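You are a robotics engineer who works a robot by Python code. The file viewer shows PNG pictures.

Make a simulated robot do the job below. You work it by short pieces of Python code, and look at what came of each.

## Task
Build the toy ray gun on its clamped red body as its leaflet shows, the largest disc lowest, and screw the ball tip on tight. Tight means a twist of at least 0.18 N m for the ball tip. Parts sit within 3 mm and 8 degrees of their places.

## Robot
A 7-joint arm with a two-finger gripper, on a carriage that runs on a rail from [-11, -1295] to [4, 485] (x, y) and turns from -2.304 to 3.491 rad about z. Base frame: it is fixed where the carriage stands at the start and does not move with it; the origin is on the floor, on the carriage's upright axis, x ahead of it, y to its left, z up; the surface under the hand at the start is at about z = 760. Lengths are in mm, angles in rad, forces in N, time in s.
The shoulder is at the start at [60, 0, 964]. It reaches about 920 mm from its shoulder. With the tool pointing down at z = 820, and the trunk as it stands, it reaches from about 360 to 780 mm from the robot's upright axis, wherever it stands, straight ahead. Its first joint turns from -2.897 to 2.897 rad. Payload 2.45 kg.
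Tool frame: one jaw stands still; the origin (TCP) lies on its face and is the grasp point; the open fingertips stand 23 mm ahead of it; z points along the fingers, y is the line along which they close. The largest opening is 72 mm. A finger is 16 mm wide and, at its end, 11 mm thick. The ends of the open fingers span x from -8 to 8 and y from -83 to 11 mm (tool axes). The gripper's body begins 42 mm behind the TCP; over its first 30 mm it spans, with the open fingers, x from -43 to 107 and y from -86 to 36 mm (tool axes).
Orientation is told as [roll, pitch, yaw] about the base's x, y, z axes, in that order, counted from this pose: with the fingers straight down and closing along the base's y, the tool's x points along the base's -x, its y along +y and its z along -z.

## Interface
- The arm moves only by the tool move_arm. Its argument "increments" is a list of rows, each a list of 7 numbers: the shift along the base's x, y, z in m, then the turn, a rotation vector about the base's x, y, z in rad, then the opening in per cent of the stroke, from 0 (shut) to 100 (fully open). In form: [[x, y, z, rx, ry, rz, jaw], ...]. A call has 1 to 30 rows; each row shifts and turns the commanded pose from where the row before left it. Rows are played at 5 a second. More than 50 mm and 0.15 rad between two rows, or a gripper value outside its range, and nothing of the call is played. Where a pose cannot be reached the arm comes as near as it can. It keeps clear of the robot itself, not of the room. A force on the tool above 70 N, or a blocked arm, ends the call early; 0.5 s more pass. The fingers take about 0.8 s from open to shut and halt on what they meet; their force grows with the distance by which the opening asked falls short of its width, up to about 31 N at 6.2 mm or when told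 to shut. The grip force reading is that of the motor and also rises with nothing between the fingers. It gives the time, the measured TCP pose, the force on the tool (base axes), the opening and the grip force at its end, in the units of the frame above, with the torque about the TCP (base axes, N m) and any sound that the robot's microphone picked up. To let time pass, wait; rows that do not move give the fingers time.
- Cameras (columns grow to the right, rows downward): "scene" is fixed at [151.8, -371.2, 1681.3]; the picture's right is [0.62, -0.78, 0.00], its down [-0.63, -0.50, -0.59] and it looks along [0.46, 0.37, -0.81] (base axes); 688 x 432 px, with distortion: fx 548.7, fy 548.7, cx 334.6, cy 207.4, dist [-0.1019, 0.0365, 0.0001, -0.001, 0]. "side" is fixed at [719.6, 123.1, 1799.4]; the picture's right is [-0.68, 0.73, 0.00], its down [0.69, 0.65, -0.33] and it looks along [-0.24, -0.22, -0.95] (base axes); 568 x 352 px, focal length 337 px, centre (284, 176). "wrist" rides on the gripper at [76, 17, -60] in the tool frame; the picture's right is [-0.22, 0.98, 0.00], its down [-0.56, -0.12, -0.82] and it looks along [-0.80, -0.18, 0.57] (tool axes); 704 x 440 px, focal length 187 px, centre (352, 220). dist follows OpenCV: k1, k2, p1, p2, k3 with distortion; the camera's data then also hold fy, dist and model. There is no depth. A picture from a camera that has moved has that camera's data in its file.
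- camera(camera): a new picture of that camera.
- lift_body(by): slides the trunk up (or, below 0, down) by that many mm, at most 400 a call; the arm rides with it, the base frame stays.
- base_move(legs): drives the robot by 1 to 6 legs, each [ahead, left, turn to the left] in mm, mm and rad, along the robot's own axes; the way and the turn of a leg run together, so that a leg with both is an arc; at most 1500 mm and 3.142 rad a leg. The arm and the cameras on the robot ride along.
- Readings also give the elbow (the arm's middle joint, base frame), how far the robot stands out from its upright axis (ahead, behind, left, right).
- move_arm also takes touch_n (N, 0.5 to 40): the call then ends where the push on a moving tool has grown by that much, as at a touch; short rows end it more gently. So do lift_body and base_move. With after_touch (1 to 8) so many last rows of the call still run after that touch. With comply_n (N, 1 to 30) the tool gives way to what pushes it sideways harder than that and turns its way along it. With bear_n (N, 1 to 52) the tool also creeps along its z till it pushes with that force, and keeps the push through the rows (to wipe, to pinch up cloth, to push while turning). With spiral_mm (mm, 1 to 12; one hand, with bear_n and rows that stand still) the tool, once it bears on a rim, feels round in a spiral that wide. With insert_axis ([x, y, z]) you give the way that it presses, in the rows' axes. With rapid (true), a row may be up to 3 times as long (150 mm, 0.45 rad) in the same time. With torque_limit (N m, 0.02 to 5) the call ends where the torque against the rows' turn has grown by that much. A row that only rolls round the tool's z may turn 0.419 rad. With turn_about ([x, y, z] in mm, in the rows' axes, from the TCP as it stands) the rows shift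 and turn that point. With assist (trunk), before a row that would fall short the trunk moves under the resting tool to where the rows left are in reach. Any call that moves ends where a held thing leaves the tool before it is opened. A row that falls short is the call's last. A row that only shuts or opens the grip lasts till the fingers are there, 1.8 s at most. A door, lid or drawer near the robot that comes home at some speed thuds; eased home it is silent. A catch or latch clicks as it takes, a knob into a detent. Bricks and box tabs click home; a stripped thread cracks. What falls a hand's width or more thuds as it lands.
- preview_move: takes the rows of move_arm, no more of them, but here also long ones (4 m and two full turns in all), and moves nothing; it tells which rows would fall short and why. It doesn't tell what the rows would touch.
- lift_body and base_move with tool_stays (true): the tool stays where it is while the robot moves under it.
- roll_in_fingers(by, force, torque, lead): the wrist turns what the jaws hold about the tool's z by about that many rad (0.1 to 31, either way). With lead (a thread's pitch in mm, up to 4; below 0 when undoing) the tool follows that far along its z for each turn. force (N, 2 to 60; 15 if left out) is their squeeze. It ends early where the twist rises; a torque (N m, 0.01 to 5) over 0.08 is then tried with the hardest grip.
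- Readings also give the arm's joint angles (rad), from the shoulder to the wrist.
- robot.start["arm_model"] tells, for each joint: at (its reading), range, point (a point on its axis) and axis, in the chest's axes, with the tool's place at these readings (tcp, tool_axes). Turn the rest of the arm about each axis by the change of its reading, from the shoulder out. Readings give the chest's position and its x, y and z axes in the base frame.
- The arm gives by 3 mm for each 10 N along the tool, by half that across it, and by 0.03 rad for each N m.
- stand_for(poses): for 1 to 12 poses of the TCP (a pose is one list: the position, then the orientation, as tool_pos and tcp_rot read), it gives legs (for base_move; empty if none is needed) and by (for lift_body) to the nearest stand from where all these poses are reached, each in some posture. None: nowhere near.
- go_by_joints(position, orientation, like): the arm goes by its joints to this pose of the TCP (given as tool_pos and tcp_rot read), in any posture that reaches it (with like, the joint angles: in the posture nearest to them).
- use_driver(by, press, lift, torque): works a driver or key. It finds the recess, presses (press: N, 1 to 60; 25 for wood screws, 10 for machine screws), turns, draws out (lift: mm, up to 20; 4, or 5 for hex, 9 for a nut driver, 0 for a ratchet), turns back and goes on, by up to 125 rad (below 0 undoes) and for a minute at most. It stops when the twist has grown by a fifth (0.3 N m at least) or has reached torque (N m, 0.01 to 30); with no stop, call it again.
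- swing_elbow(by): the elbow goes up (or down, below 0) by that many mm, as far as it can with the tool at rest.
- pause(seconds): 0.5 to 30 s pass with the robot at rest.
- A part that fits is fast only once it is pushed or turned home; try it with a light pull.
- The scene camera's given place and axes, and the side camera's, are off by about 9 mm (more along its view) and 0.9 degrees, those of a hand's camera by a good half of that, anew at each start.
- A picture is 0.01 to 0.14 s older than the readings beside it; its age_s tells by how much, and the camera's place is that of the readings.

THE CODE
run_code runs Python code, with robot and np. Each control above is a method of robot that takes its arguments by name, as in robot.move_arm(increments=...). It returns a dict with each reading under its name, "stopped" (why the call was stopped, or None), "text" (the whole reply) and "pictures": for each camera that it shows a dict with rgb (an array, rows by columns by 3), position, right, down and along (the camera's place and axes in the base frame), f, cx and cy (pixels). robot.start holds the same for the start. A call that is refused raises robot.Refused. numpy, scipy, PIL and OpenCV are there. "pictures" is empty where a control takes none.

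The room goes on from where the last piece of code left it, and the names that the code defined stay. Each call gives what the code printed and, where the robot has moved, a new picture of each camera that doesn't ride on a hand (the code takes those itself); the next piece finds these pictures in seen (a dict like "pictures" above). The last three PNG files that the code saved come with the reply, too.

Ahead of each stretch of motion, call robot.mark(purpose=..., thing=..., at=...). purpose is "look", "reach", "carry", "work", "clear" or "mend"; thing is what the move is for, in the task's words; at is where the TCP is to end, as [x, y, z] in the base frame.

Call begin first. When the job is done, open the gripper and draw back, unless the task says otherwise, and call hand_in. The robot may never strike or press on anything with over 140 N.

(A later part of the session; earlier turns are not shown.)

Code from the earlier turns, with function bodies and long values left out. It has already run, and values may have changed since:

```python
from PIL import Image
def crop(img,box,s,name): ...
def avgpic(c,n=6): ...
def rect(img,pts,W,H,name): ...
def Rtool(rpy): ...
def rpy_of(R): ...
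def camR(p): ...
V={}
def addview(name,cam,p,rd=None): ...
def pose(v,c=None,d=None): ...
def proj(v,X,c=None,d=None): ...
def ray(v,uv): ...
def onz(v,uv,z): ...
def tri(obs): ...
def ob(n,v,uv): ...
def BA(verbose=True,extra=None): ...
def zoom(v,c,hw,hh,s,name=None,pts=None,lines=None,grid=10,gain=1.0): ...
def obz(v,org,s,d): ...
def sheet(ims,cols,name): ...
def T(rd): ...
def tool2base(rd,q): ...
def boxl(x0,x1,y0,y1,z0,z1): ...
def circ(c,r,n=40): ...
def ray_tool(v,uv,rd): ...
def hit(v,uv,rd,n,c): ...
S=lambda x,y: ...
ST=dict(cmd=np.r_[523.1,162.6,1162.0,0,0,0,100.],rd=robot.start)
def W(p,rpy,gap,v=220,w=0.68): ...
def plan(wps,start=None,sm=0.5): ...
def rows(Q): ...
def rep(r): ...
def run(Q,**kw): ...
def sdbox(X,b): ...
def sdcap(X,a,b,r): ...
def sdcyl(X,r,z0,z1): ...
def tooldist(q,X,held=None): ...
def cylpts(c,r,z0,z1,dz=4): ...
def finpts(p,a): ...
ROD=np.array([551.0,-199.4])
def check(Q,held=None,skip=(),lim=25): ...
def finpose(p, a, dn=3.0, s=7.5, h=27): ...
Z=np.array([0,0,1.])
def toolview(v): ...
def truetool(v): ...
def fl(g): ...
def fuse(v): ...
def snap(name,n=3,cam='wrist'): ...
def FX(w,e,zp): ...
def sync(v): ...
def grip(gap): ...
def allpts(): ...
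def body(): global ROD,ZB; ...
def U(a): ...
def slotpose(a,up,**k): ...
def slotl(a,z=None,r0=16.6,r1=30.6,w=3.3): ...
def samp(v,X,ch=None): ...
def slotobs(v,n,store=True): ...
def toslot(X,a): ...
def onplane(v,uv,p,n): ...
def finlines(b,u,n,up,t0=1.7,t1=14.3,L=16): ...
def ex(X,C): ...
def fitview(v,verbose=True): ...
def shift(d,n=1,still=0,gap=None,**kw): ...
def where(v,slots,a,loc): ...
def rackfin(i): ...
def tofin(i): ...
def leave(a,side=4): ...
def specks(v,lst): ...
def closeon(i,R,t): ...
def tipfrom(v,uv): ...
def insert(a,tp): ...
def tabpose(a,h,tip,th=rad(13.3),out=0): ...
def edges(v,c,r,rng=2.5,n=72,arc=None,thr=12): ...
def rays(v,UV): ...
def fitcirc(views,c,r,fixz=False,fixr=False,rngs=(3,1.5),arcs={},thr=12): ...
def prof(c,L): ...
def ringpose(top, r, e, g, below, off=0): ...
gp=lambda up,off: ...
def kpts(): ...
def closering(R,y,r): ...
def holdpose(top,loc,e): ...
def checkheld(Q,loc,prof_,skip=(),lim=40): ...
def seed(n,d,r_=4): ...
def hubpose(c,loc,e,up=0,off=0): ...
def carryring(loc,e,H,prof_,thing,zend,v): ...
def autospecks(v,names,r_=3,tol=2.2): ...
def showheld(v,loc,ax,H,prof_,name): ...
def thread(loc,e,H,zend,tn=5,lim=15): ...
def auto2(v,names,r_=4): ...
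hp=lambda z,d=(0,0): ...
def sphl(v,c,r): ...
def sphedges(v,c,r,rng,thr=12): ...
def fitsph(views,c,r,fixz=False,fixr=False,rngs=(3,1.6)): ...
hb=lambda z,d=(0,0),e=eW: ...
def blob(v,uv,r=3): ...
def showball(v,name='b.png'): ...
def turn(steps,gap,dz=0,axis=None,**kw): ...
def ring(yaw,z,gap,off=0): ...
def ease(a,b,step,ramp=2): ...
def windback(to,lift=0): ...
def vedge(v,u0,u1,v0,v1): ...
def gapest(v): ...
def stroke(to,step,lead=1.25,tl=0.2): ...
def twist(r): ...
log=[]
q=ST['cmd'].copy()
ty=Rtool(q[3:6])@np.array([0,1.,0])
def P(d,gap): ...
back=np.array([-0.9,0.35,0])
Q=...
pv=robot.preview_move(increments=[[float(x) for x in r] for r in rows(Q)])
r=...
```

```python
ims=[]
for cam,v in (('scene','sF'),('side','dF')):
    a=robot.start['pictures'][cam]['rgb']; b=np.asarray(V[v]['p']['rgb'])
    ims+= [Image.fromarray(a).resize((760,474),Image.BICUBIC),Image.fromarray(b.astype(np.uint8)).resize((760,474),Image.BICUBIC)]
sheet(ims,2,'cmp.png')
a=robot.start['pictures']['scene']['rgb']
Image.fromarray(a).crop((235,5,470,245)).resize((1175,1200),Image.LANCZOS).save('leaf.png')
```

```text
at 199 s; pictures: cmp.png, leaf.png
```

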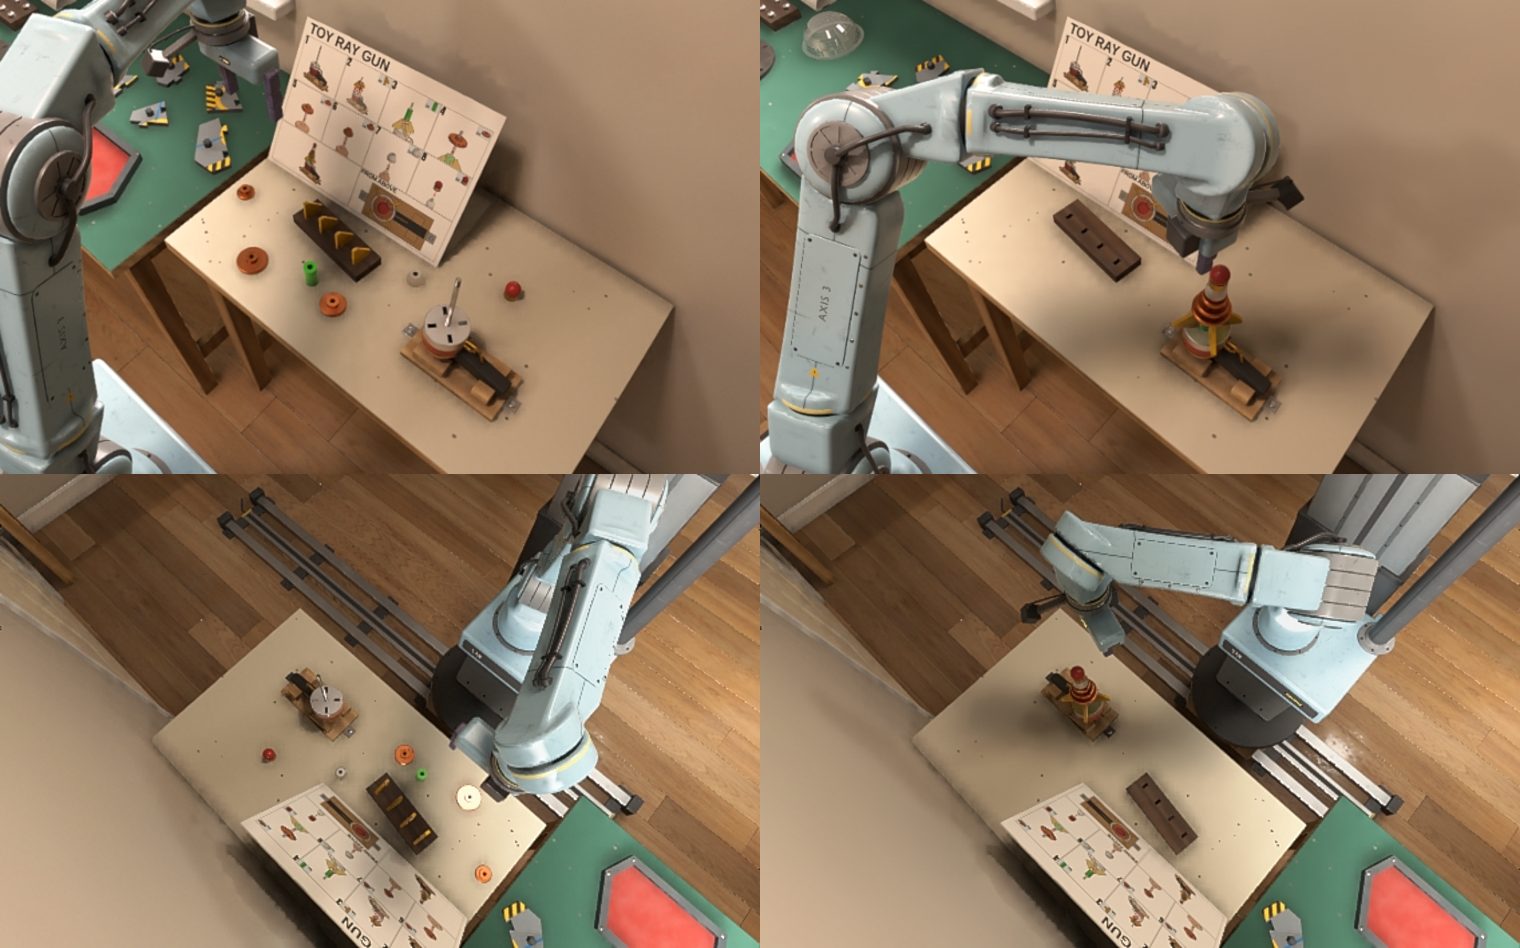

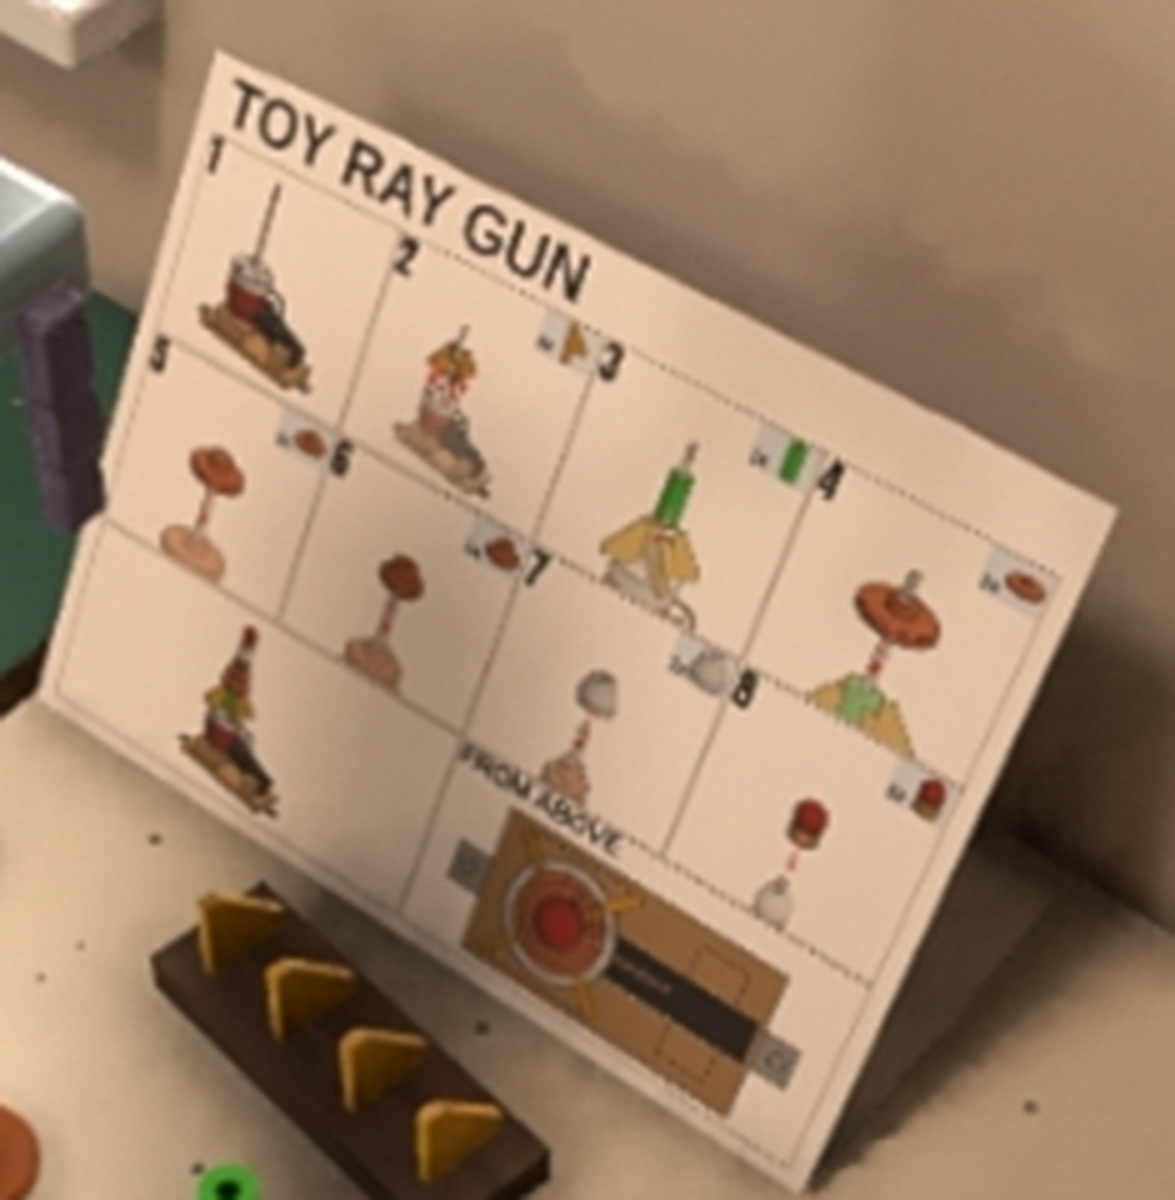

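Request:
hand_in()

```text
Handed in.
```

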